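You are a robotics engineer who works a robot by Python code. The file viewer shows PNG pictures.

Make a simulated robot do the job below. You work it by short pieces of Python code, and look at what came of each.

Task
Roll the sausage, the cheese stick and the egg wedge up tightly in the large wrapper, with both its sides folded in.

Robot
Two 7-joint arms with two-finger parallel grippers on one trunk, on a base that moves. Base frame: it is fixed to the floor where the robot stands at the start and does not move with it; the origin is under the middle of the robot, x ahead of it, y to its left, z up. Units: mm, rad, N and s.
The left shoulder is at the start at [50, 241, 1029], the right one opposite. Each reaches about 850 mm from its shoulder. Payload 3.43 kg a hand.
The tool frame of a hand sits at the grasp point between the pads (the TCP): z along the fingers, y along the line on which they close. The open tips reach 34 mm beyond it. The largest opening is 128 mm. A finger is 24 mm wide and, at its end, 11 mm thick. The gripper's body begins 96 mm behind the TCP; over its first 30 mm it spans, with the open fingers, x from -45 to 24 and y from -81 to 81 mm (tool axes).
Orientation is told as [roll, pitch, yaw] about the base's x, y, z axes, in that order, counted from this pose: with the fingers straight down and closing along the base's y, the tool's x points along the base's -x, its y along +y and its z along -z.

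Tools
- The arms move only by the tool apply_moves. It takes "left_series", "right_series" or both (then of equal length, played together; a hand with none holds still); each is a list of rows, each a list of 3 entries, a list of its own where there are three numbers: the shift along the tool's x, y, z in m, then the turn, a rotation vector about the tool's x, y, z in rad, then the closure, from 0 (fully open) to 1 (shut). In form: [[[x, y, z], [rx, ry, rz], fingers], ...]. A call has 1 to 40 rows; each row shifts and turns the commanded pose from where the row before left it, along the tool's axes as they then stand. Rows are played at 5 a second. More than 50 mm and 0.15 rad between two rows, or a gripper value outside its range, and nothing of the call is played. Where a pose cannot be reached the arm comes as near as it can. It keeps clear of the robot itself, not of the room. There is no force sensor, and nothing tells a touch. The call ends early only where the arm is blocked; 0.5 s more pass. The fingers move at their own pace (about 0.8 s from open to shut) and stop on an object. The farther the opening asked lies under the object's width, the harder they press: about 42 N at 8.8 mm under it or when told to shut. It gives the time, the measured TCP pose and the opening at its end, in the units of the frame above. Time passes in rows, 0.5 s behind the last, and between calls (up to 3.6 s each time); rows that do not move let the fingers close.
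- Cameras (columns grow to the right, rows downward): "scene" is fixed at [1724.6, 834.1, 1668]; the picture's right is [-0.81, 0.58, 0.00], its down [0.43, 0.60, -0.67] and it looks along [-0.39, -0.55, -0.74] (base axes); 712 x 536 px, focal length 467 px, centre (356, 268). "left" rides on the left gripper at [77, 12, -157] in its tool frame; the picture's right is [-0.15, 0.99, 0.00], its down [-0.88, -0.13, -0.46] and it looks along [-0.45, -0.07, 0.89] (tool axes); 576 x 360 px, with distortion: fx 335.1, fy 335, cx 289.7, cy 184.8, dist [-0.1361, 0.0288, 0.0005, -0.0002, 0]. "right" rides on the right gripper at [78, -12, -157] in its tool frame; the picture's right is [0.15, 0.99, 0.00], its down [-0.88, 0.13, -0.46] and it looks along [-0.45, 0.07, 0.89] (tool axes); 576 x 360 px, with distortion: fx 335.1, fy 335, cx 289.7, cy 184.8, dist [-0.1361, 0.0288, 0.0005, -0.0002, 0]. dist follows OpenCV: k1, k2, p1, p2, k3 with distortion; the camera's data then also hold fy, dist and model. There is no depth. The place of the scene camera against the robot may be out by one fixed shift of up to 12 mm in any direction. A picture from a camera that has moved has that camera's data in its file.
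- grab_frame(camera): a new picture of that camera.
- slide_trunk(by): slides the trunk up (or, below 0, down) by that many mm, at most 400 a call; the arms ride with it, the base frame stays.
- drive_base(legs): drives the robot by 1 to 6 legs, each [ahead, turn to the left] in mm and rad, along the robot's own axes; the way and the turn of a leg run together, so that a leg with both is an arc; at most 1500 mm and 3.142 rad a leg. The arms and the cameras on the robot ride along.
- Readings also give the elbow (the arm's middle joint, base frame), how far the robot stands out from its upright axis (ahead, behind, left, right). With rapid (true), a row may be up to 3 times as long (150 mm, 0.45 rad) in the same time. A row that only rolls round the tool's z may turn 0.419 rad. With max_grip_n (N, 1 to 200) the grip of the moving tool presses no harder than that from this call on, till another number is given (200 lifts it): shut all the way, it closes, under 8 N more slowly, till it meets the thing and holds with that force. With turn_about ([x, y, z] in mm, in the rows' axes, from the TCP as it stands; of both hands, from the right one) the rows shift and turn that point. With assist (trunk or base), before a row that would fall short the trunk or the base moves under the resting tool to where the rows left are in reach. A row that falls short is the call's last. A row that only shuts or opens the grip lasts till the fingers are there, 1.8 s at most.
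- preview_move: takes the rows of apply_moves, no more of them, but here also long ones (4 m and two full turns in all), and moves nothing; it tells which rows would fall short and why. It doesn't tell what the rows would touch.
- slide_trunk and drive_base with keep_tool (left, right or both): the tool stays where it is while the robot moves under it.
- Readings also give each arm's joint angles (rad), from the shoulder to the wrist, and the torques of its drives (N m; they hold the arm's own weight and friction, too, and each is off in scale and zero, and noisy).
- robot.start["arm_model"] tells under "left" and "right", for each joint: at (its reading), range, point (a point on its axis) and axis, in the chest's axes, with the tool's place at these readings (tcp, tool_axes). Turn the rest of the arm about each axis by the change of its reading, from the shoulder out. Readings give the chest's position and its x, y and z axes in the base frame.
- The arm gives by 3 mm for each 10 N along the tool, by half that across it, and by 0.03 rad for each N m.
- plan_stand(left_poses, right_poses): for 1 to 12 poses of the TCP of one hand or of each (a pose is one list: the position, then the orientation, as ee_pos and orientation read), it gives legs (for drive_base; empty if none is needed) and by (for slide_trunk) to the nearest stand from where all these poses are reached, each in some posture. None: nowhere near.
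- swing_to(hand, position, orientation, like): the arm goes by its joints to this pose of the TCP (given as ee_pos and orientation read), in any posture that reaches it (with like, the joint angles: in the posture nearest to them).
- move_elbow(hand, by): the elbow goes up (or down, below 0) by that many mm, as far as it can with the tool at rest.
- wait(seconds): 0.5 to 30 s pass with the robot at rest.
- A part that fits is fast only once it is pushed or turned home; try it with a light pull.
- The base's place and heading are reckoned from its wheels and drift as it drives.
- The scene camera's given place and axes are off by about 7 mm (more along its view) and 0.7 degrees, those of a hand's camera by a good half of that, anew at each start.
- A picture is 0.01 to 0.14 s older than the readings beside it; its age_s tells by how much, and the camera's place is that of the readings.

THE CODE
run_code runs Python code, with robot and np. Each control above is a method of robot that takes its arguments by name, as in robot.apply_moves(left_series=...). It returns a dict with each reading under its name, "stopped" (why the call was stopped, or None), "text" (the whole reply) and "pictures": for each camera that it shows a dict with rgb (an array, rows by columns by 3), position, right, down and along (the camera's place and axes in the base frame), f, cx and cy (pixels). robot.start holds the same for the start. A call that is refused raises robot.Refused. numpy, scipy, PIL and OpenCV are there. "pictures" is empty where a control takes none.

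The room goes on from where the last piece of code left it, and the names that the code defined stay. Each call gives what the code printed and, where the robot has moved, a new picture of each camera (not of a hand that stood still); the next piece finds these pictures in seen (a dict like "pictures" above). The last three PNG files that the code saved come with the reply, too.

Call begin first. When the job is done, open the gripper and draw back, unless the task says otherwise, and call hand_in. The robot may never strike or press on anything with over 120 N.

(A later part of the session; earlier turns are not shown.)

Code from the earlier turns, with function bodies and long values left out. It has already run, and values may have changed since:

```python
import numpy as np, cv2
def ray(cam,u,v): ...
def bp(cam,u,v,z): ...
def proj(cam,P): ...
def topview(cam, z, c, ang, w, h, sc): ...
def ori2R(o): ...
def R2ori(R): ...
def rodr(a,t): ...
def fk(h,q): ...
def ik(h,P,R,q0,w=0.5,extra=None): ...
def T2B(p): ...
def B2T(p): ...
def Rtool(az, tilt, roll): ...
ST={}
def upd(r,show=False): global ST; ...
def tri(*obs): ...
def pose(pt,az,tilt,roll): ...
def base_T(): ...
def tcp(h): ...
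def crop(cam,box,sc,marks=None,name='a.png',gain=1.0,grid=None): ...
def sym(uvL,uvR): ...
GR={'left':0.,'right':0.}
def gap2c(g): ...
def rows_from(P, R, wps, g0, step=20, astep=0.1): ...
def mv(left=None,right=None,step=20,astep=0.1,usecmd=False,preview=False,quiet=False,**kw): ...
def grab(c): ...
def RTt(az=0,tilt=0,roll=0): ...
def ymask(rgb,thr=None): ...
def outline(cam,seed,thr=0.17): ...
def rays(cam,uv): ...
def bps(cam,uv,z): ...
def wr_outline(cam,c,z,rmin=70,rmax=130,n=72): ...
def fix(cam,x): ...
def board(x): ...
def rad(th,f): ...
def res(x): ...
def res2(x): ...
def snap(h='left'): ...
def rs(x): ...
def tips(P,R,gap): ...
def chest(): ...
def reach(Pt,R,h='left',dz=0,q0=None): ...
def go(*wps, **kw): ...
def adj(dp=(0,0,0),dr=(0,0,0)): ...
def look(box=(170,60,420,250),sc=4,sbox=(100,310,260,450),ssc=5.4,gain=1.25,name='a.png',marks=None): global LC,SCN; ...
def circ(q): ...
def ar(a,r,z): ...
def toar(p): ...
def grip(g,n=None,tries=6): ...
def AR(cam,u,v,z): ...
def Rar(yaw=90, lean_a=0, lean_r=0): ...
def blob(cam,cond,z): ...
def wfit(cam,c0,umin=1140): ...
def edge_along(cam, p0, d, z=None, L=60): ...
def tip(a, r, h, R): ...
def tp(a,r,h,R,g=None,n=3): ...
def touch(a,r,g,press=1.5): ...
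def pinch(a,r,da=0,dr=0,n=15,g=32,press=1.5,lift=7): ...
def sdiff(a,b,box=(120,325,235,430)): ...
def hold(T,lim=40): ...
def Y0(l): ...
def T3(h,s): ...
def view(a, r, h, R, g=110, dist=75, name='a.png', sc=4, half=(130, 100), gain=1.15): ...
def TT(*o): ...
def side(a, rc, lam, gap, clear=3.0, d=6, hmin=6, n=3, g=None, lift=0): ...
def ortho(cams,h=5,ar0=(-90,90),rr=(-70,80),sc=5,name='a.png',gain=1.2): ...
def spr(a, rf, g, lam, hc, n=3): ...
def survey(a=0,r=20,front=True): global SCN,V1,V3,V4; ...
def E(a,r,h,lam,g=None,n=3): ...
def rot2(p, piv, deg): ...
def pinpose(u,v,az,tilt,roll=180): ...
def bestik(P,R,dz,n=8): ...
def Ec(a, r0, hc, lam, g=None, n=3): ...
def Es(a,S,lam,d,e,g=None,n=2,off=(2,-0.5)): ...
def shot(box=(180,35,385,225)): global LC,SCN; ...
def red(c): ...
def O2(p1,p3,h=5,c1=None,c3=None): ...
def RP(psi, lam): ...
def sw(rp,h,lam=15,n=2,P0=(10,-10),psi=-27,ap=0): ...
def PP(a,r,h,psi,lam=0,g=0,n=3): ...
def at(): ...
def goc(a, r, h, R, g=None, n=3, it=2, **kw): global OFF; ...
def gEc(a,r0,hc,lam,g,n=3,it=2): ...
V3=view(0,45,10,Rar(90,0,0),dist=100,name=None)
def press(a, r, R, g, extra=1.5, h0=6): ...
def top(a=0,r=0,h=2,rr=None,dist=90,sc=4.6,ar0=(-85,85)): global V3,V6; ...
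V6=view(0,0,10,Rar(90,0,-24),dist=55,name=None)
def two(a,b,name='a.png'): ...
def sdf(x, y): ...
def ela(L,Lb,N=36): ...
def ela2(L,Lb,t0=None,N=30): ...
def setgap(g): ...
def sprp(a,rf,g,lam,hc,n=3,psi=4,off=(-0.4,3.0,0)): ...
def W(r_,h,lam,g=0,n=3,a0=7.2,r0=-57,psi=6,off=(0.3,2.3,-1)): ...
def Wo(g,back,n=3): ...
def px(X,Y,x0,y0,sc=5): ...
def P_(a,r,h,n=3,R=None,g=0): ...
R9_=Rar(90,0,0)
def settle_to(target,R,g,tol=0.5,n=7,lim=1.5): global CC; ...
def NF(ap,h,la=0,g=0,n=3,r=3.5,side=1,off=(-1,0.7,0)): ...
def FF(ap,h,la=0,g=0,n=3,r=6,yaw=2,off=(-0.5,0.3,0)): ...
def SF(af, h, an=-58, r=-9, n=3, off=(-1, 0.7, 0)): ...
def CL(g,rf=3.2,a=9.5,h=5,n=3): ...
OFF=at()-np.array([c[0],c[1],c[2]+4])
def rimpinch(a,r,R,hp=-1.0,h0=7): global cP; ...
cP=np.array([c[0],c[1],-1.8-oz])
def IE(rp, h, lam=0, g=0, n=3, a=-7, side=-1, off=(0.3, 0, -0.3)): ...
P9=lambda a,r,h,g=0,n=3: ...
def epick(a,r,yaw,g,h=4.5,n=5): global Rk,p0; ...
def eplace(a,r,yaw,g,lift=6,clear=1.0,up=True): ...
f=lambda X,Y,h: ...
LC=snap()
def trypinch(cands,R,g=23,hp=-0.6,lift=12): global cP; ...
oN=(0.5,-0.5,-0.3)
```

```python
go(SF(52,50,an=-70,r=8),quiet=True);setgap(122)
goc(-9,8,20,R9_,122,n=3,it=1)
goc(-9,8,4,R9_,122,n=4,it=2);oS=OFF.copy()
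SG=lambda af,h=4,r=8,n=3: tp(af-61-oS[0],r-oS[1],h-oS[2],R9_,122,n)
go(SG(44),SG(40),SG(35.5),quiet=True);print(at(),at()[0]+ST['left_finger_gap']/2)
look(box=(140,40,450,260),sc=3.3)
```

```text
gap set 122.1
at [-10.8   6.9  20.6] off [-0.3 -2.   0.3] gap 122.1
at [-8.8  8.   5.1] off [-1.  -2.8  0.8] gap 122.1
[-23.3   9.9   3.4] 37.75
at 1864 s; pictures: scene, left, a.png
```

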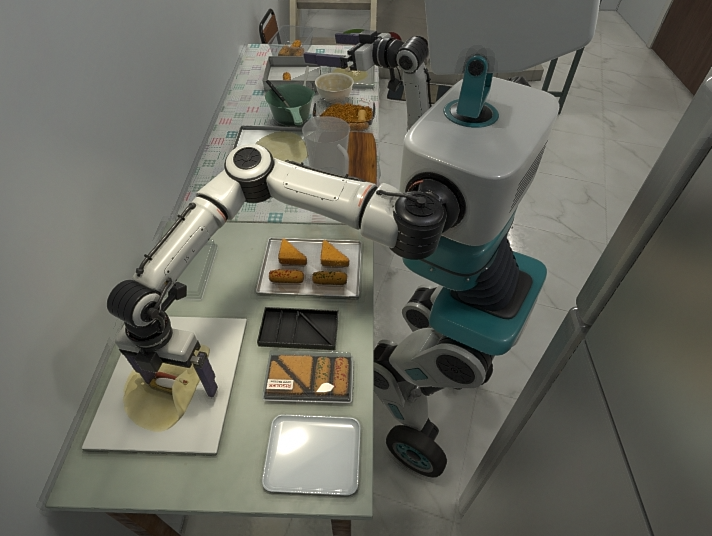

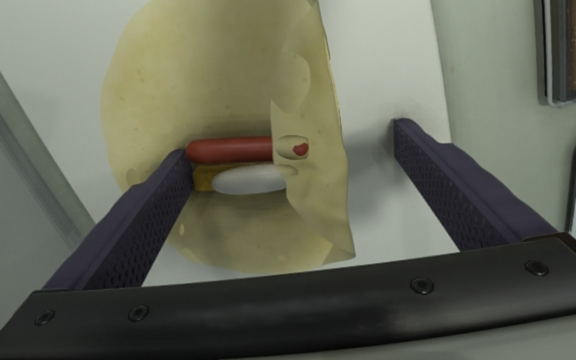

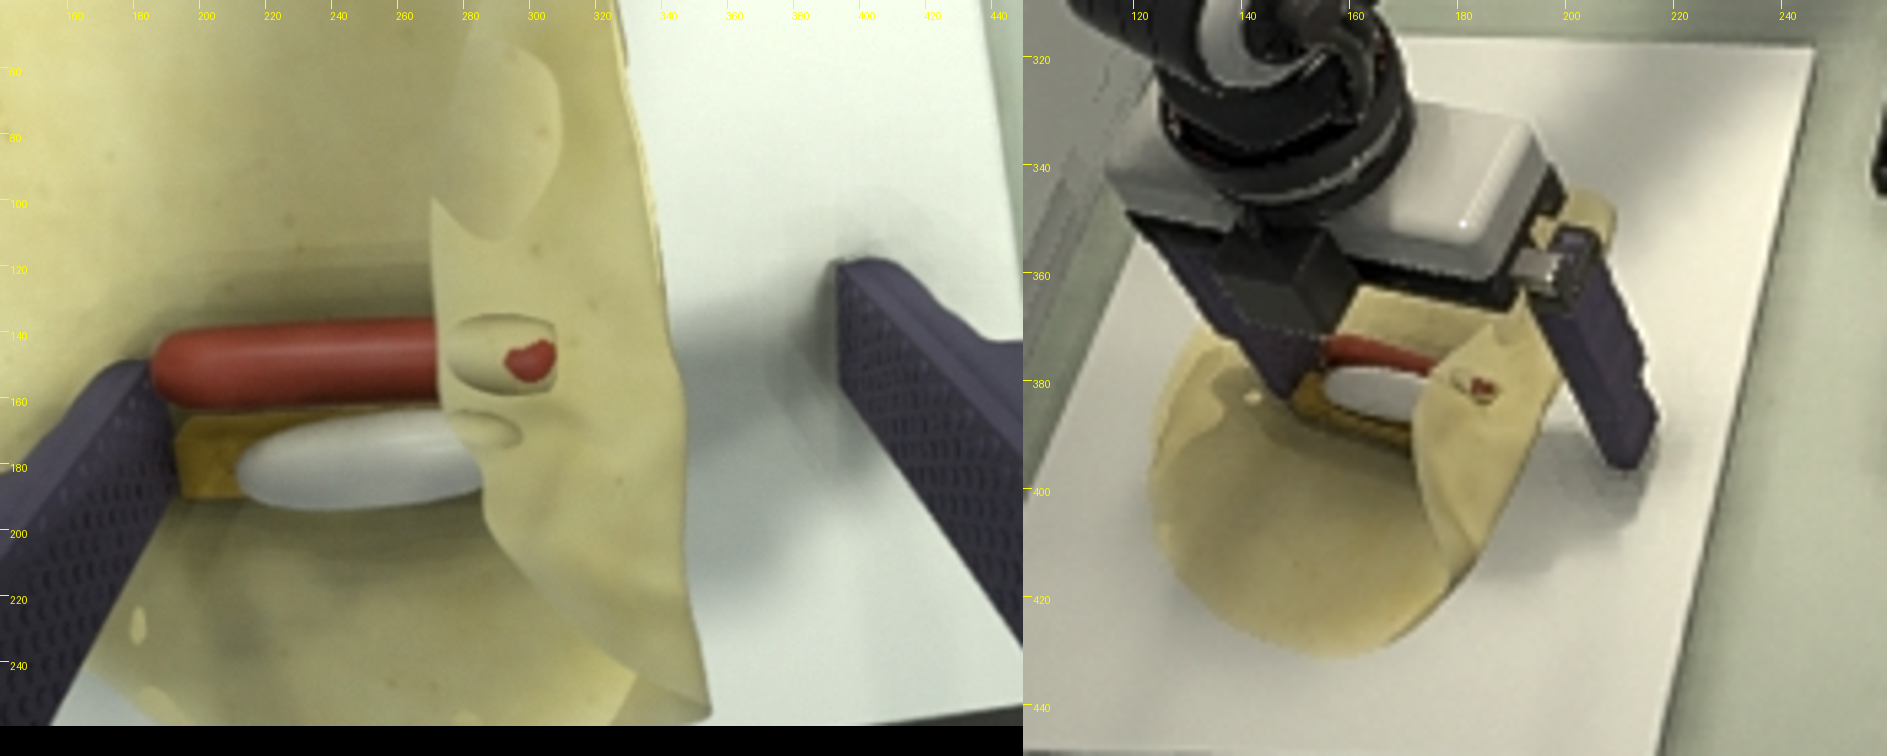

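```python
go(SG(42,4),SG(44,50),quiet=True)
go(tp(0,10,90,R9_,120,3),quiet=True)
top(5,6,h=1,rr=(-105,112),sc=4.2,ar0=(-85,115),dist=100)
ortho([V3,V6],h=12,rr=(-30,50),ar0=(-62,55),sc=7.5,name='b.png')
```

```text
at 1869 s; pictures: scene, left, a.png, b.png
```

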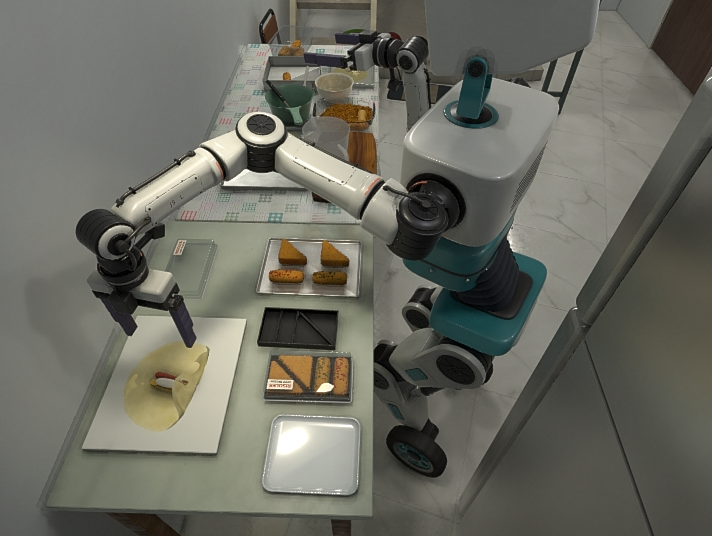

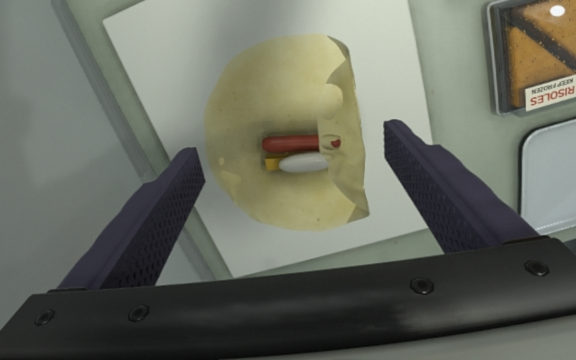

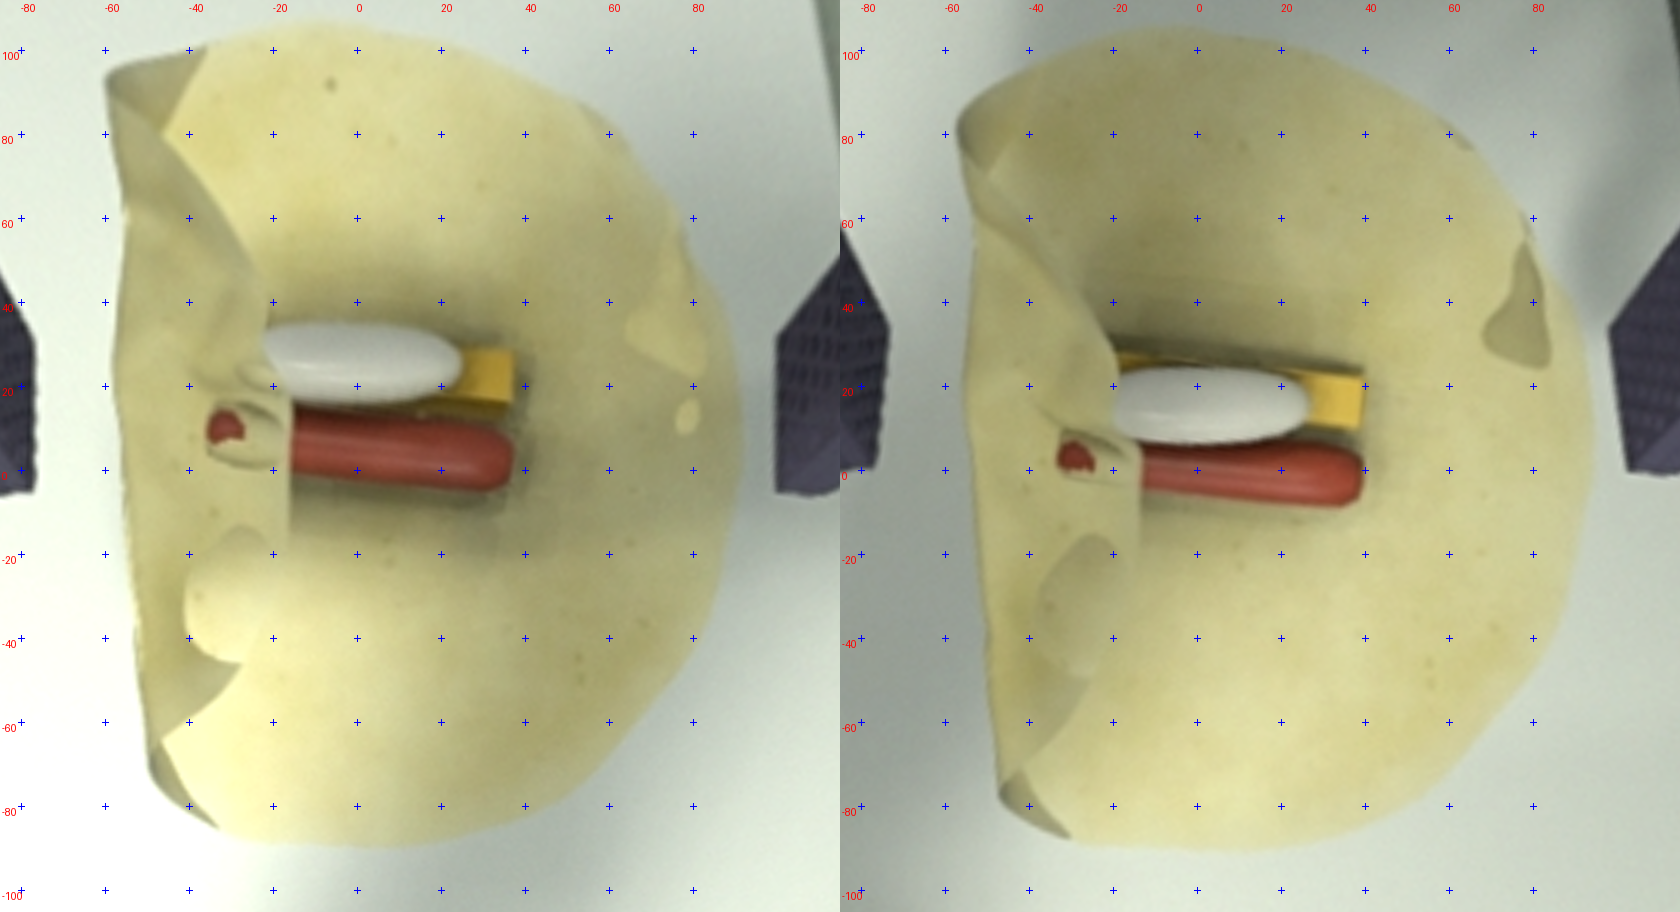

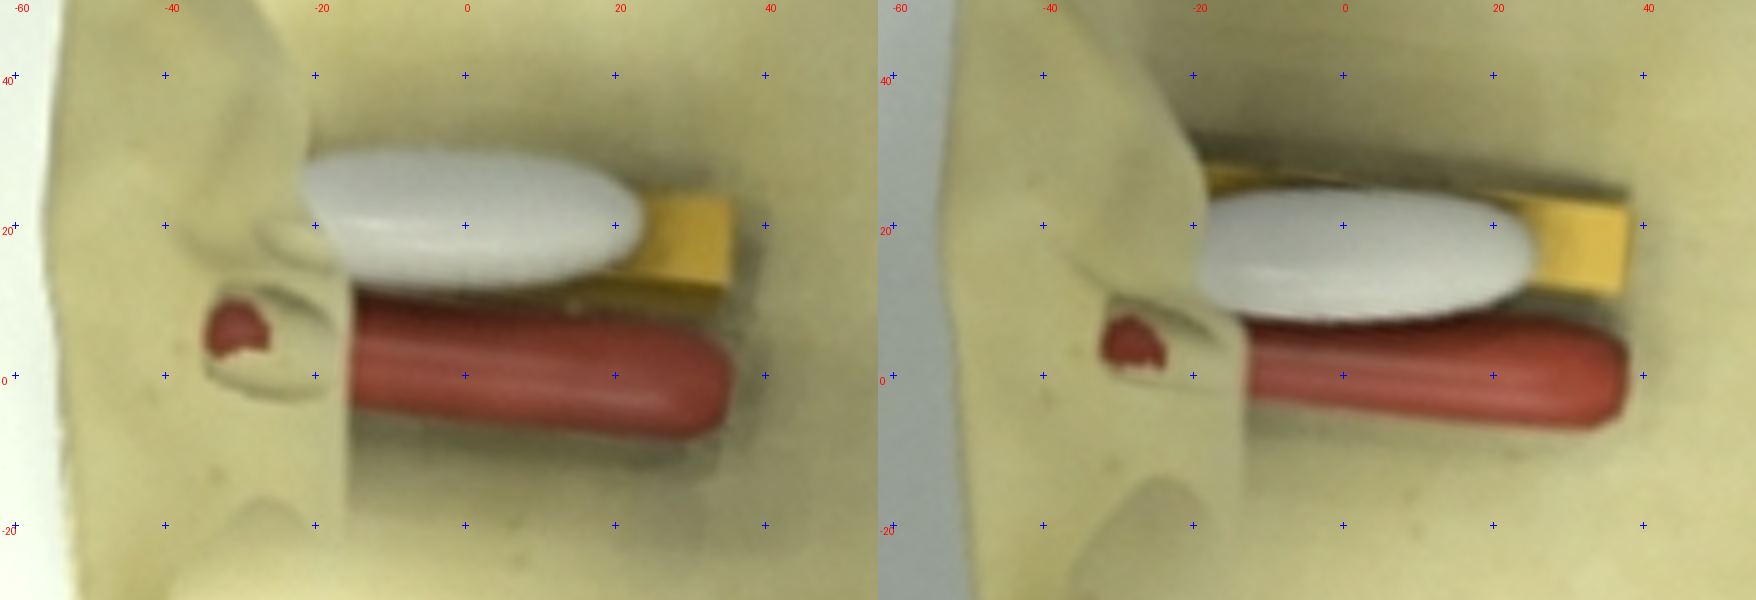

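```python
go(tp(14,10,95,R9_,60,3),quiet=True)
go(tp(14,10,95,Y0(0),48,3),quiet=True,astep=0.14)
setgap(45)
goc(13,10.5,32,Y0(0),45,n=4)
goc(13,10.5,4.5,Y0(0),45,n=5,it=2);oC=OFF.copy()
go(CL(39,-8.5,13,4.5),CL(34,-7,13,4.5),CL(30,-6,13,4.5),CL(27,-5.5,13,4.5),quiet=True,max_grip_n=4);print(at(),ST['left_finger_gap'])
grip(20,3,tries=6);pq=at();print(pq)
look(box=(170,40,420,240),sc=3.6,name='b.png')
c=pq-OFF
go(tp(c[0],c[1],c[2]+3.5,Y0(0),20,3),tp(c[0],c[1],c[2]+3.5,Y0(0),20,2),quiet=True);print(at(),ST['left_finger_gap'])
look(box=(170,40,420,240),sc=3.6)
```

```text
gap set 44.7
at [11.7 11.2 32.3] off [-0.7 -2.1  0.8] gap 44.7
at [13.4 11.4  5.1] off [ 0.7 -1.7 -0.4] gap 44.7
[12.6  8.   3.8] 27.8
gap 27.2
[12.8  7.9  4. ]
[13.1  7.9  7.1] 27.2
at 1889 s; pictures: scene, left, b.png, a.png
```

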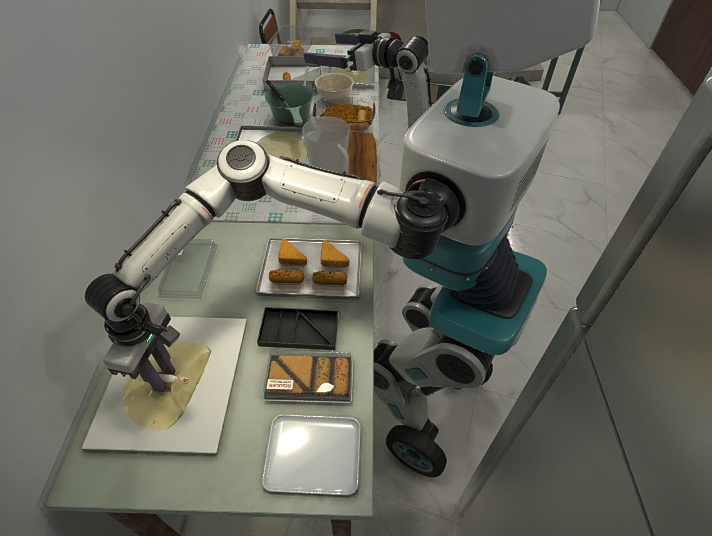

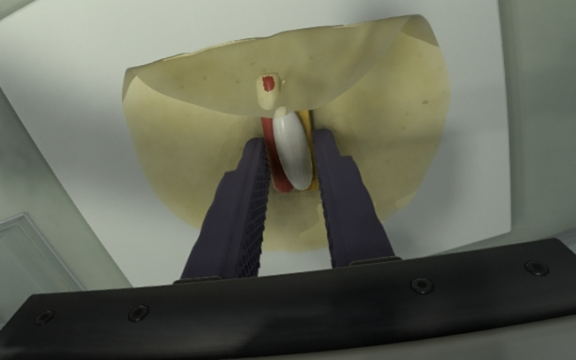

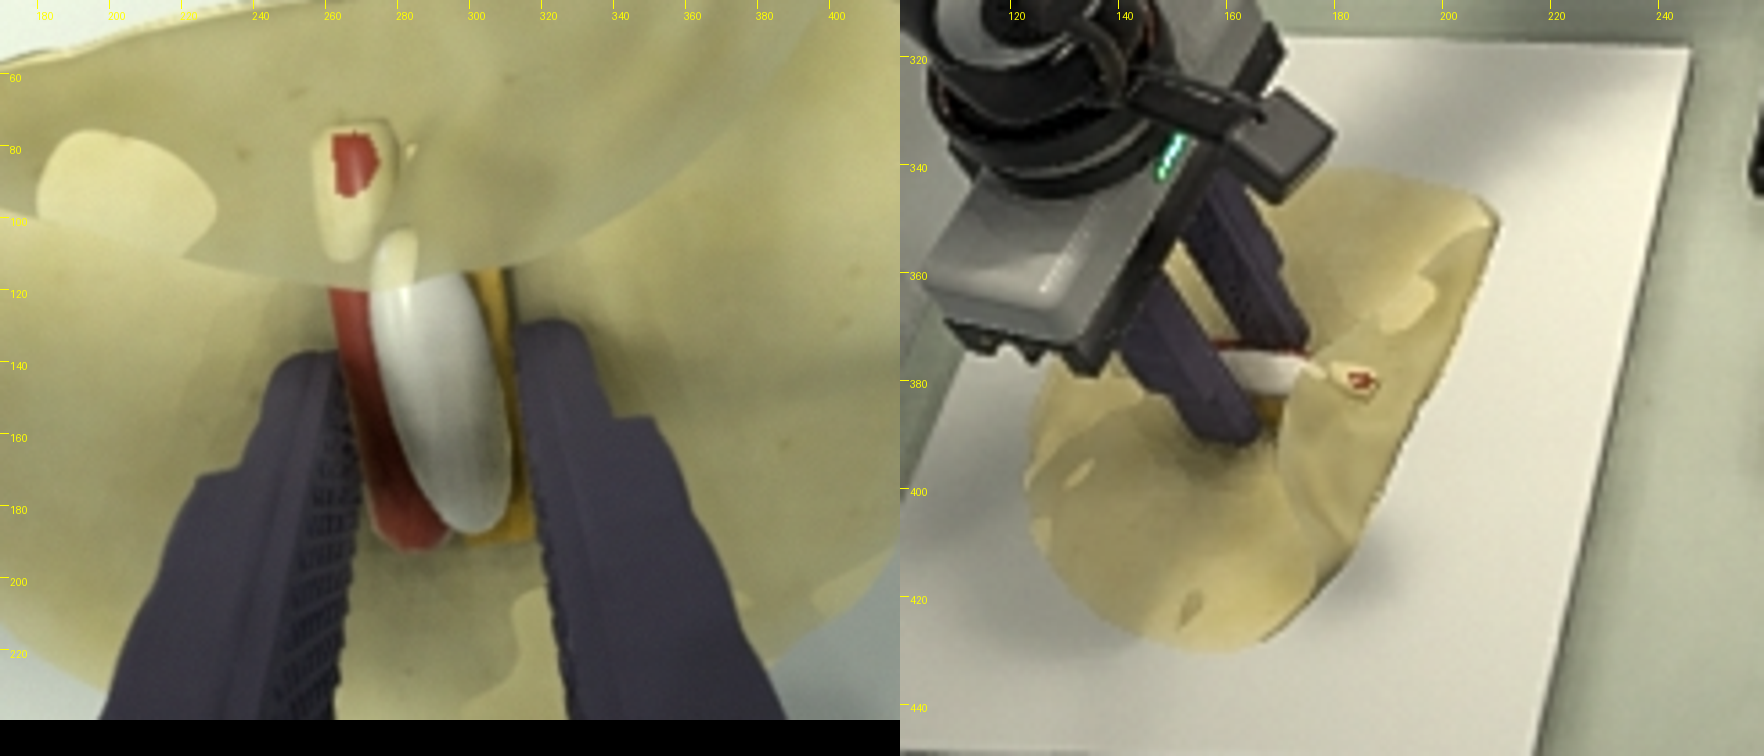

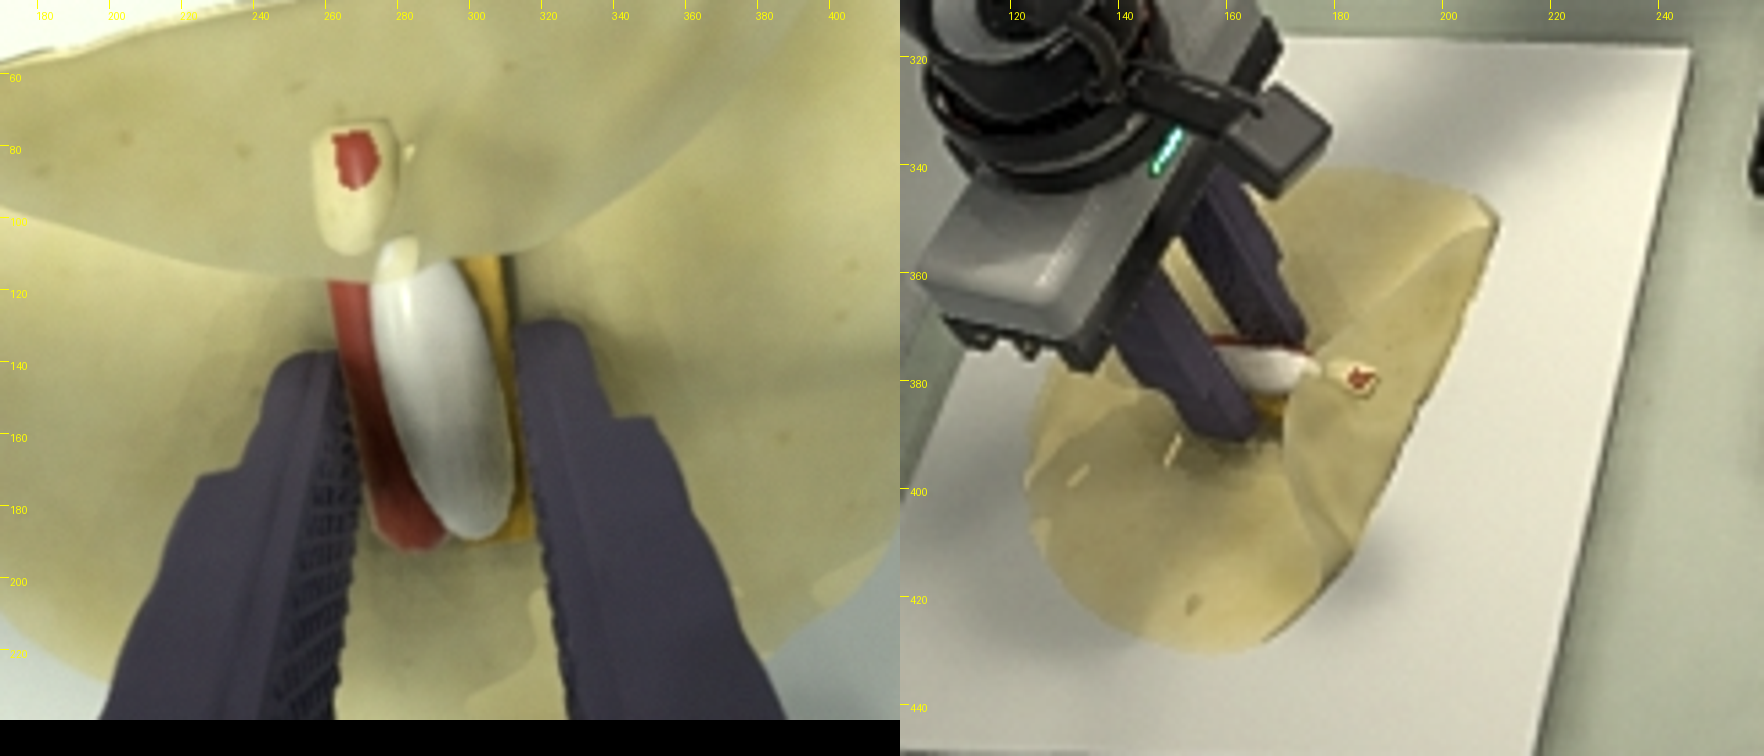

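```python
go(tp(c[0]-5.5,c[1]+0.5,c[2]+3.5,Y0(0),20,4),quiet=True);print(at())
OFF=at()-np.array([c[0]-5.5,c[1]+0.5,c[2]+3.5])
settle_to([7,8.3,4.6],Y0(0),20,lim=1.0)
upd(robot.apply_moves(left_series=[[[0,0,0],[0,0,0],gap2c(g)] for g in (30,32,34,35,35,35)],max_grip_n=10));GR['left']=gap2c(35);print(ST['left_finger_gap'])
go(tp(CC[0]+2,CC[1],14,Y0(0),35,3),tp(CC[0]+5,CC[1],55,Y0(0),35,4),quiet=True)
go(tp(20,10,60,Y0(0),70,3),quiet=True,max_grip_n=200)
upd(robot.wait(seconds=1))
look(box=(150,0,450,220),sc=3.3)
```

```text
[8.  8.6 7.7]
settled [7.9 8.9 4.8]
37.4
at 1902 s; pictures: scene, left, a.png
```

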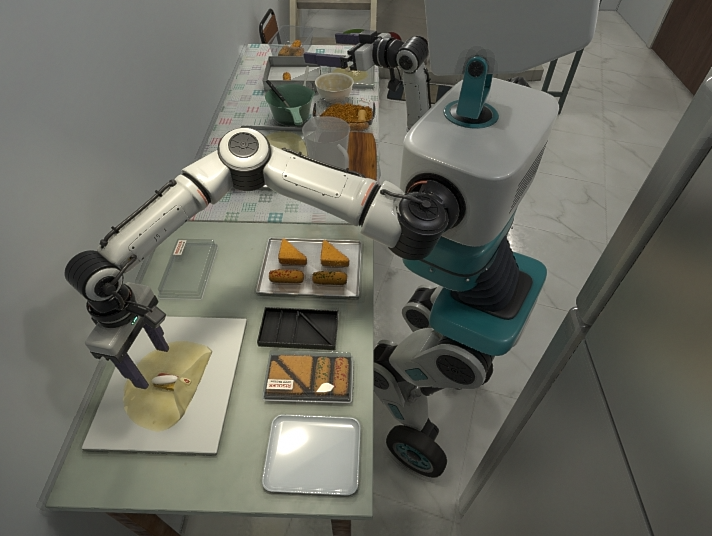

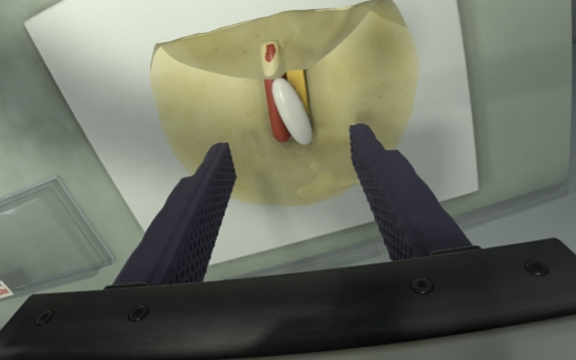

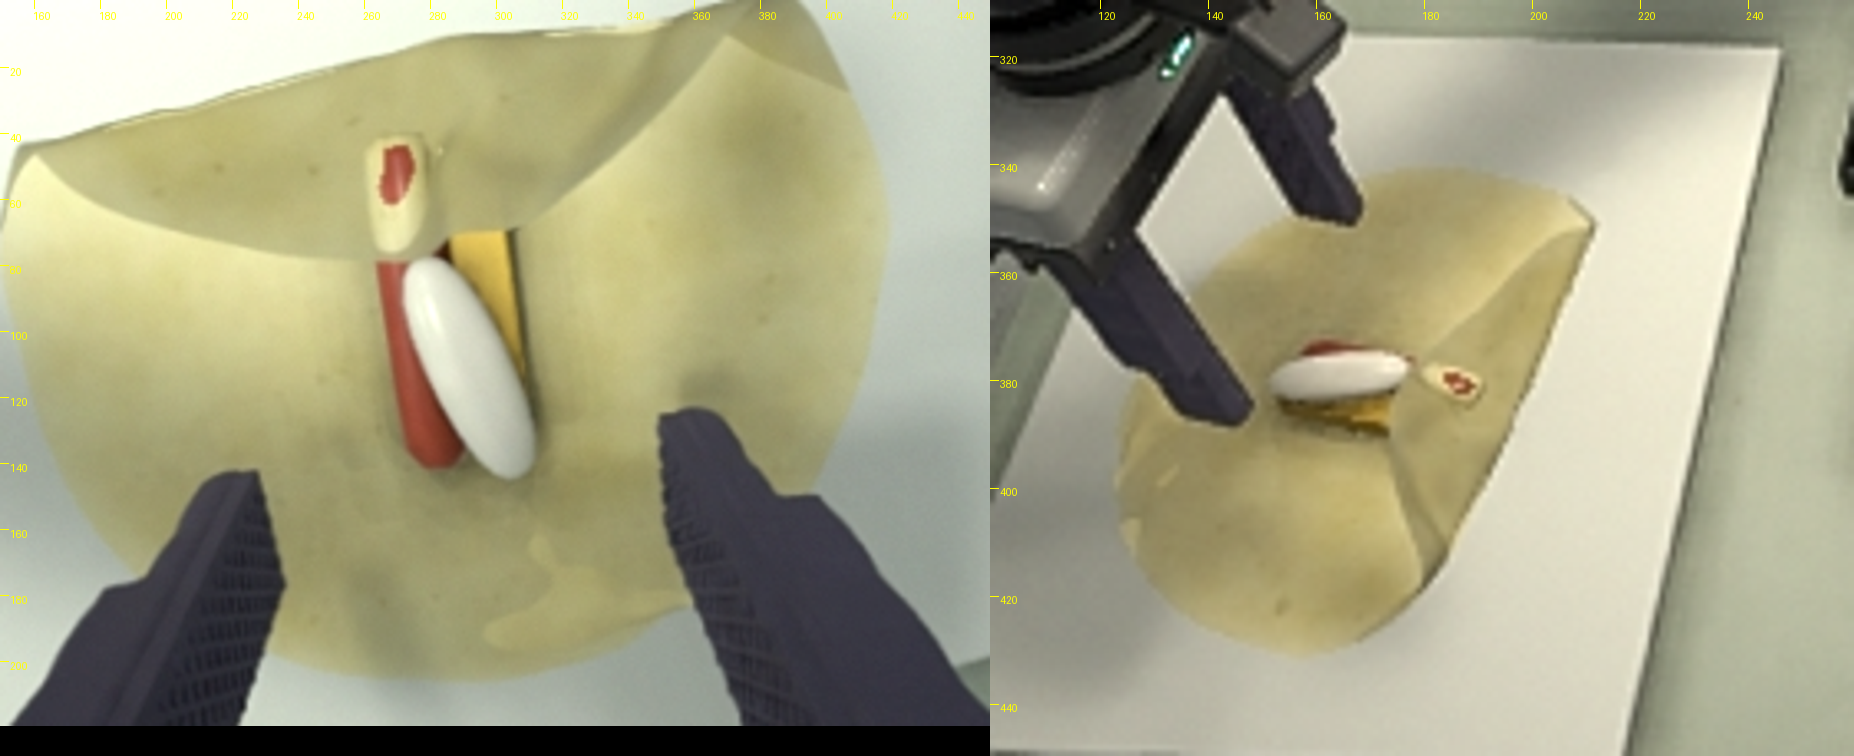

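```python
f=lambda X,Y,h: np.round(AR(LC,150+X/3.3-.5,Y/3.3-.5,793.2+h)[:2],1)
e1,e2=f(421,259,21),f(519,477,20);print(e1,e2,'S far',f(440,468,8.5),'S sides',f(377,300,8.5),f(398,420,8.5))
ec=(e1+e2)/2;psi=np.degrees(np.arctan2(*(e2-e1)[::-1]));print(ec,psi)
Re=RP(psi,0)
go(tp(ec[0],ec[1],45,Re,32,3),quiet=True);setgap(30)
goc(ec[0],ec[1],30,Re,30,n=3)
look(box=(190,60,400,230))
```

```text
[-17.8   4.8] [31. 18.] S far [30.5  0.6] S sides [-8.8 -6.6] [18.  -6.8]
[ 6.6 11.4] 15.135835503748044
gap set 30.0
at [ 6.  11.9 30.1] off [ 0.8 -1.  -0.1] gap 30.0
at 1905 s; pictures: scene, left, a.png
```

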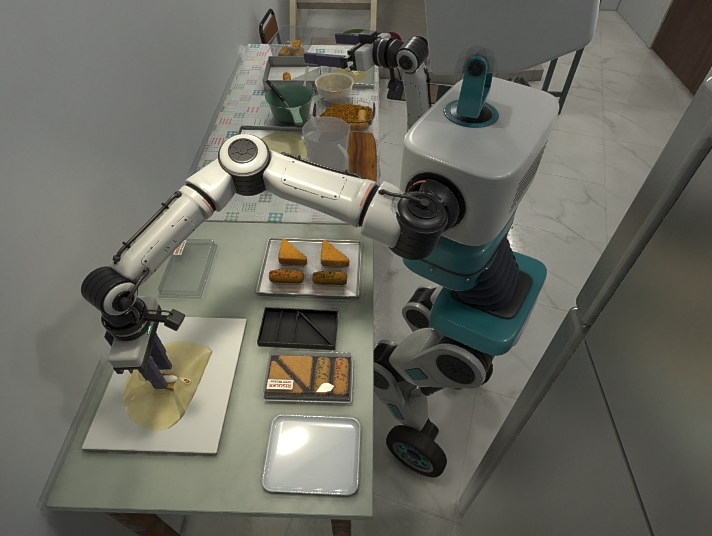

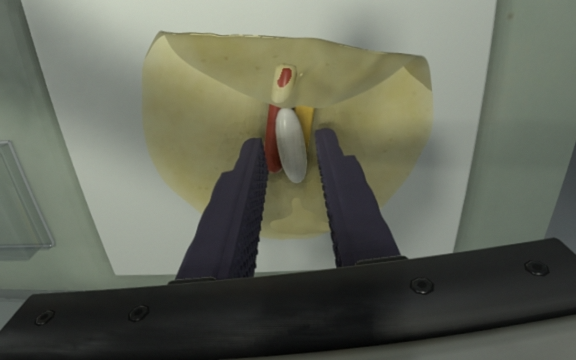

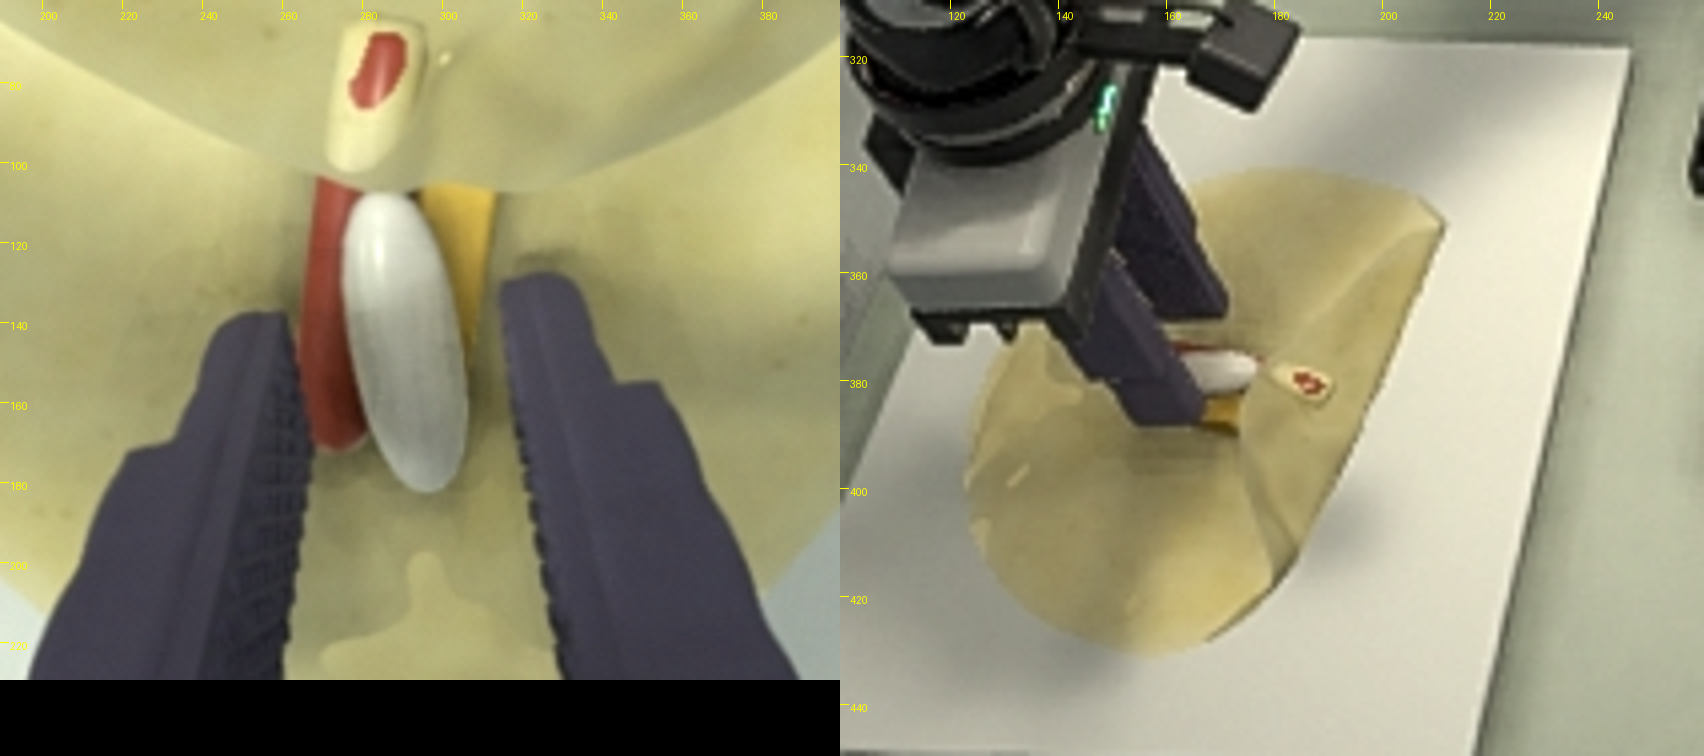

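```python
goc(ec[0],ec[1],21,Re,30,n=3,it=1)
settle_to([ec[0],ec[1],17.0],Re,30,lim=1.2)
go(tp(*CC,Re,21,3),quiet=True)
grip(0,4,tries=12);pe=at();print(pe)
c=pe-OFF
go(tp(c[0],c[1],c[2]+22,Re,0,4),quiet=True);print(ST['left_finger_gap'])
look(box=(190,60,400,230),name='b.png')
if ST['left_finger_gap']>9:
    go(tp(0,-120,40,Y0(0),0,7),quiet=True)
    goc(0,-122,12,Y0(0),0,n=4)
    look(box=(190,60,400,230),sbox=(120,290,280,430))
```

```text
at [ 5.4 12.1 20. ] off [-0.4 -0.3 -1.1] gap 30.0
settled [ 6.7 11.4 17.2]
gap 15.2
[ 6.7 11.5 17.3]
15.2
at [   2.6 -123.    11.6] off [ 1.3 -1.  -1. ] gap 15.2
at 1915 s; pictures: scene, left, b.png, a.png
```

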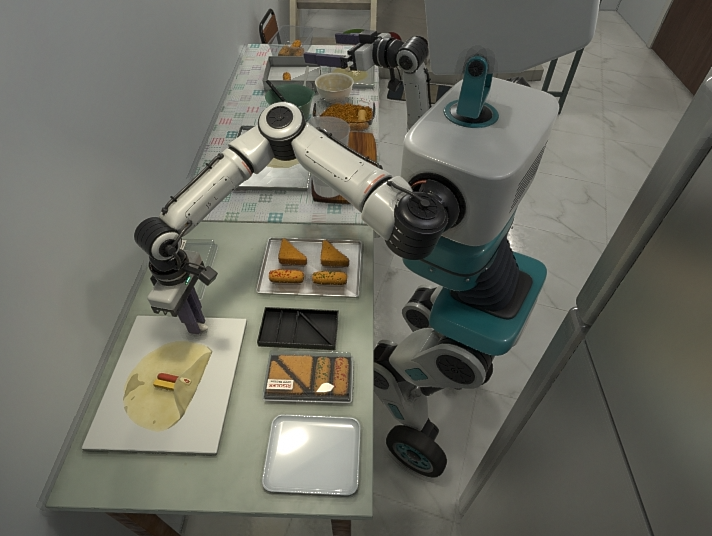

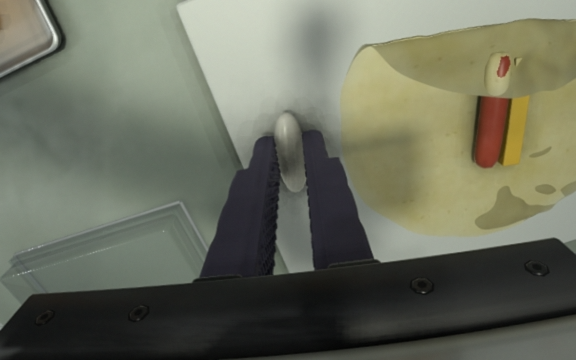

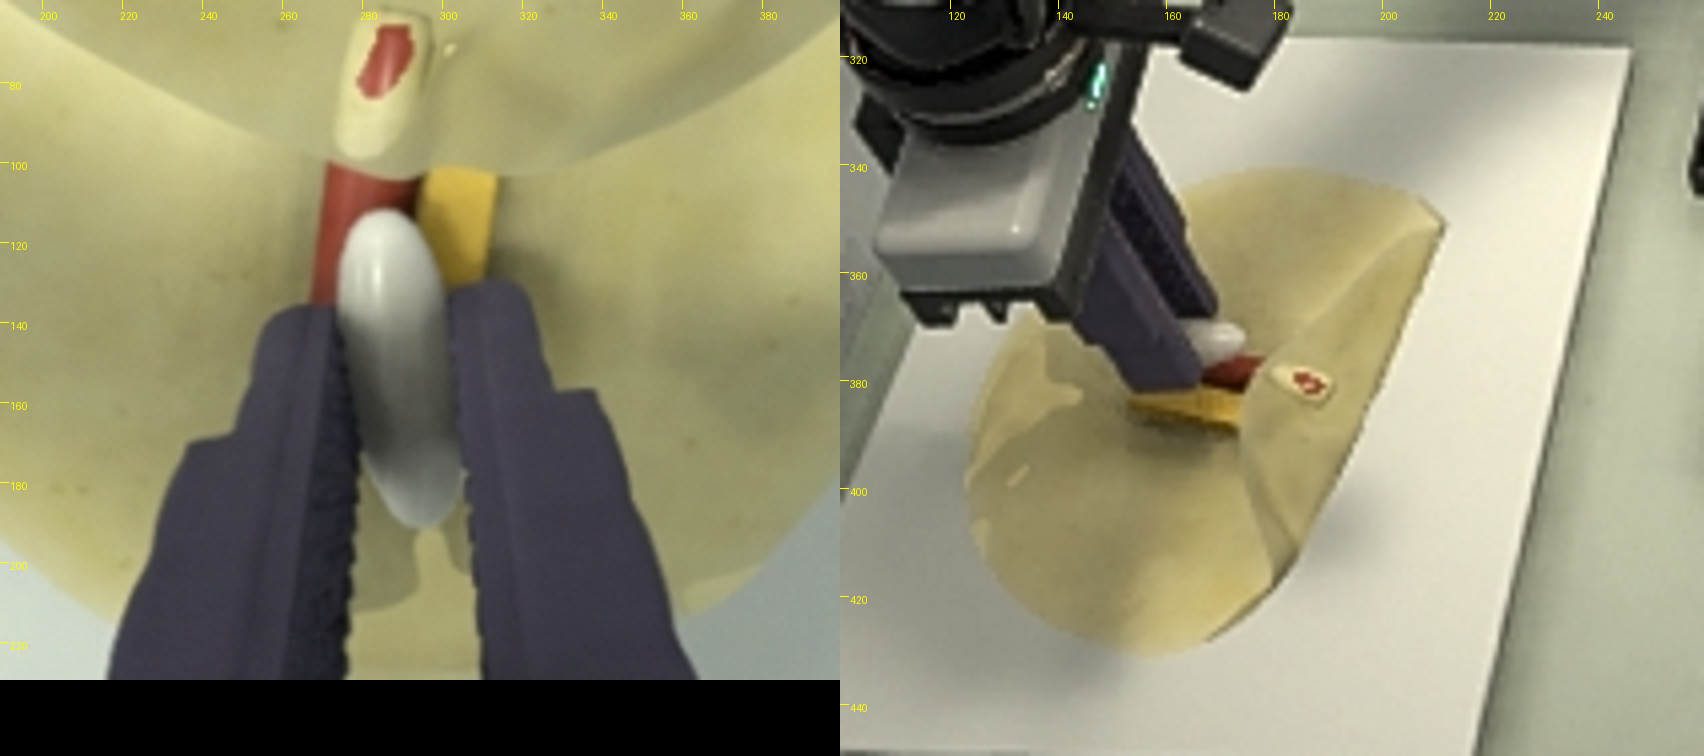

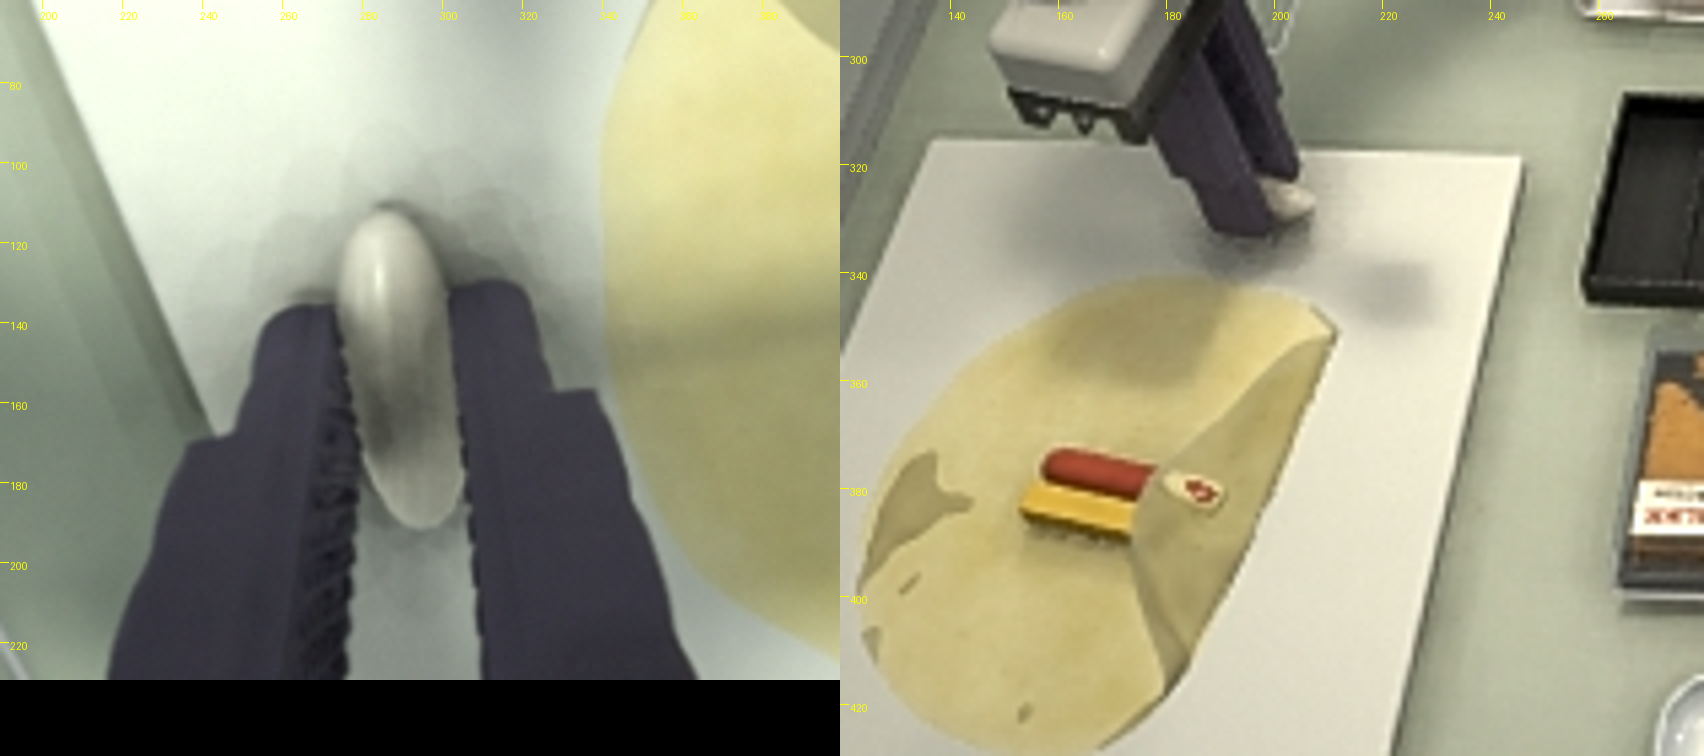

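```python
settle_to([1,-118,5.3],Y0(0),0,lim=1.5,n=8)
grip(22,6,tries=4);setgap(28)
go(tp(CC[0],CC[1],45,Y0(0),28,4),quiet=True)
look(box=(190,60,400,230),sbox=(120,290,280,430),name='b.png')
Rf=Rar(0,3,0)
go(tp(40,-40,55,Y0(0),28,4),tp(85,8,45,Rf,60,5),quiet=True)
LC=snap()
ortho([LC],h=1,rr=(-50,60),ar0=(15,125),sc=6)
```

```text
settled [  -0.  -117.7    5.7]
gap 22.4
gap set 28.3
at 1922 s; pictures: scene, left, b.png, a.png
```

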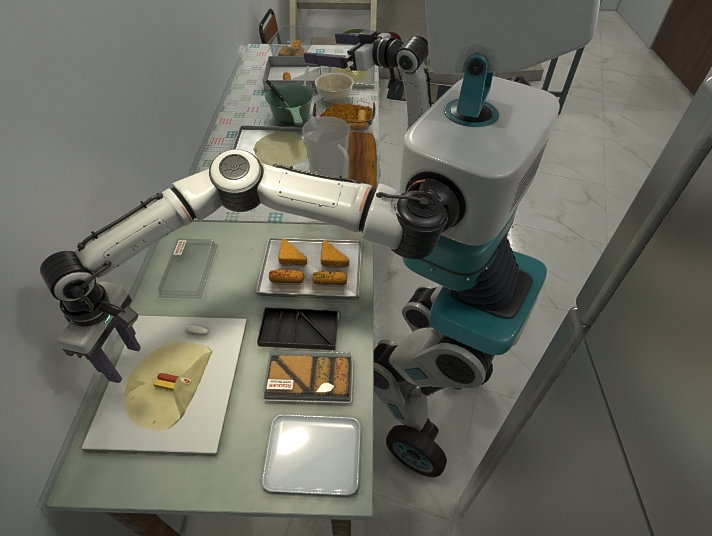

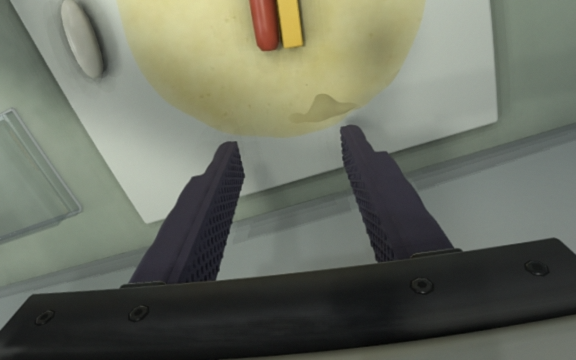

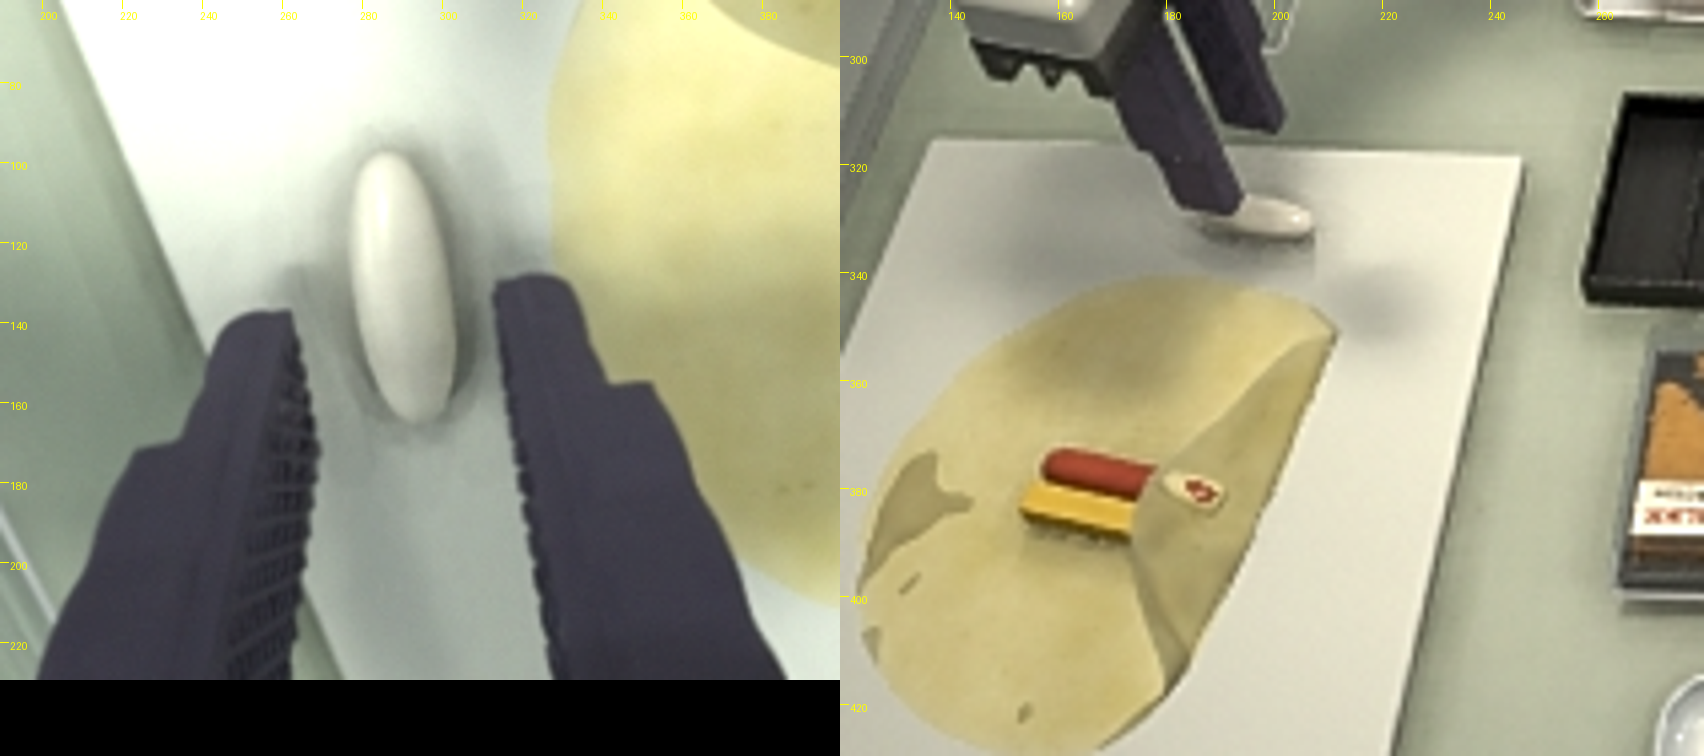

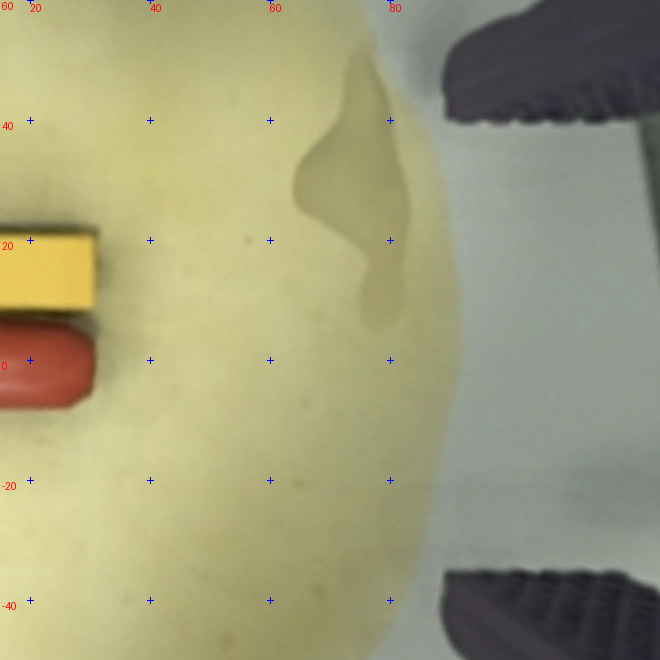

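```python
Rf=Rar(2,5,0)
go(tp(93,6,25,Rf,23,3),quiet=True)
ok=trypinch([(92.5,6),(92,11),(91,1),(89,7)],Rf,hp=-0.8)
go(tp(cP[0]-2,cP[1],cP[2]+13,Rf,0,3),quiet=True);print(ok,at(),ST['left_finger_gap'])
look(box=(170,20,420,200),sbox=(60,310,220,450))
```

```text
gap set 22.4
at [93.9  5.3  6.9] off [ 1.  -1.8 -0.2] gap 22.4
(92.5, 6) pressed [91.8  6.5  0.9] closed [92.   6.7  0.9] gap 0.2
gap set 22.8
at [91.6 11.1  8.3] off [-0.5 -1.4  1.3] gap 22.8
(92, 11) pressed [91.6 11.2  0.6] closed [92.  11.   0.5] gap 2.4
True [91.3 10.6 11. ] 2.4
at 1946 s; pictures: scene, left, a.png
```

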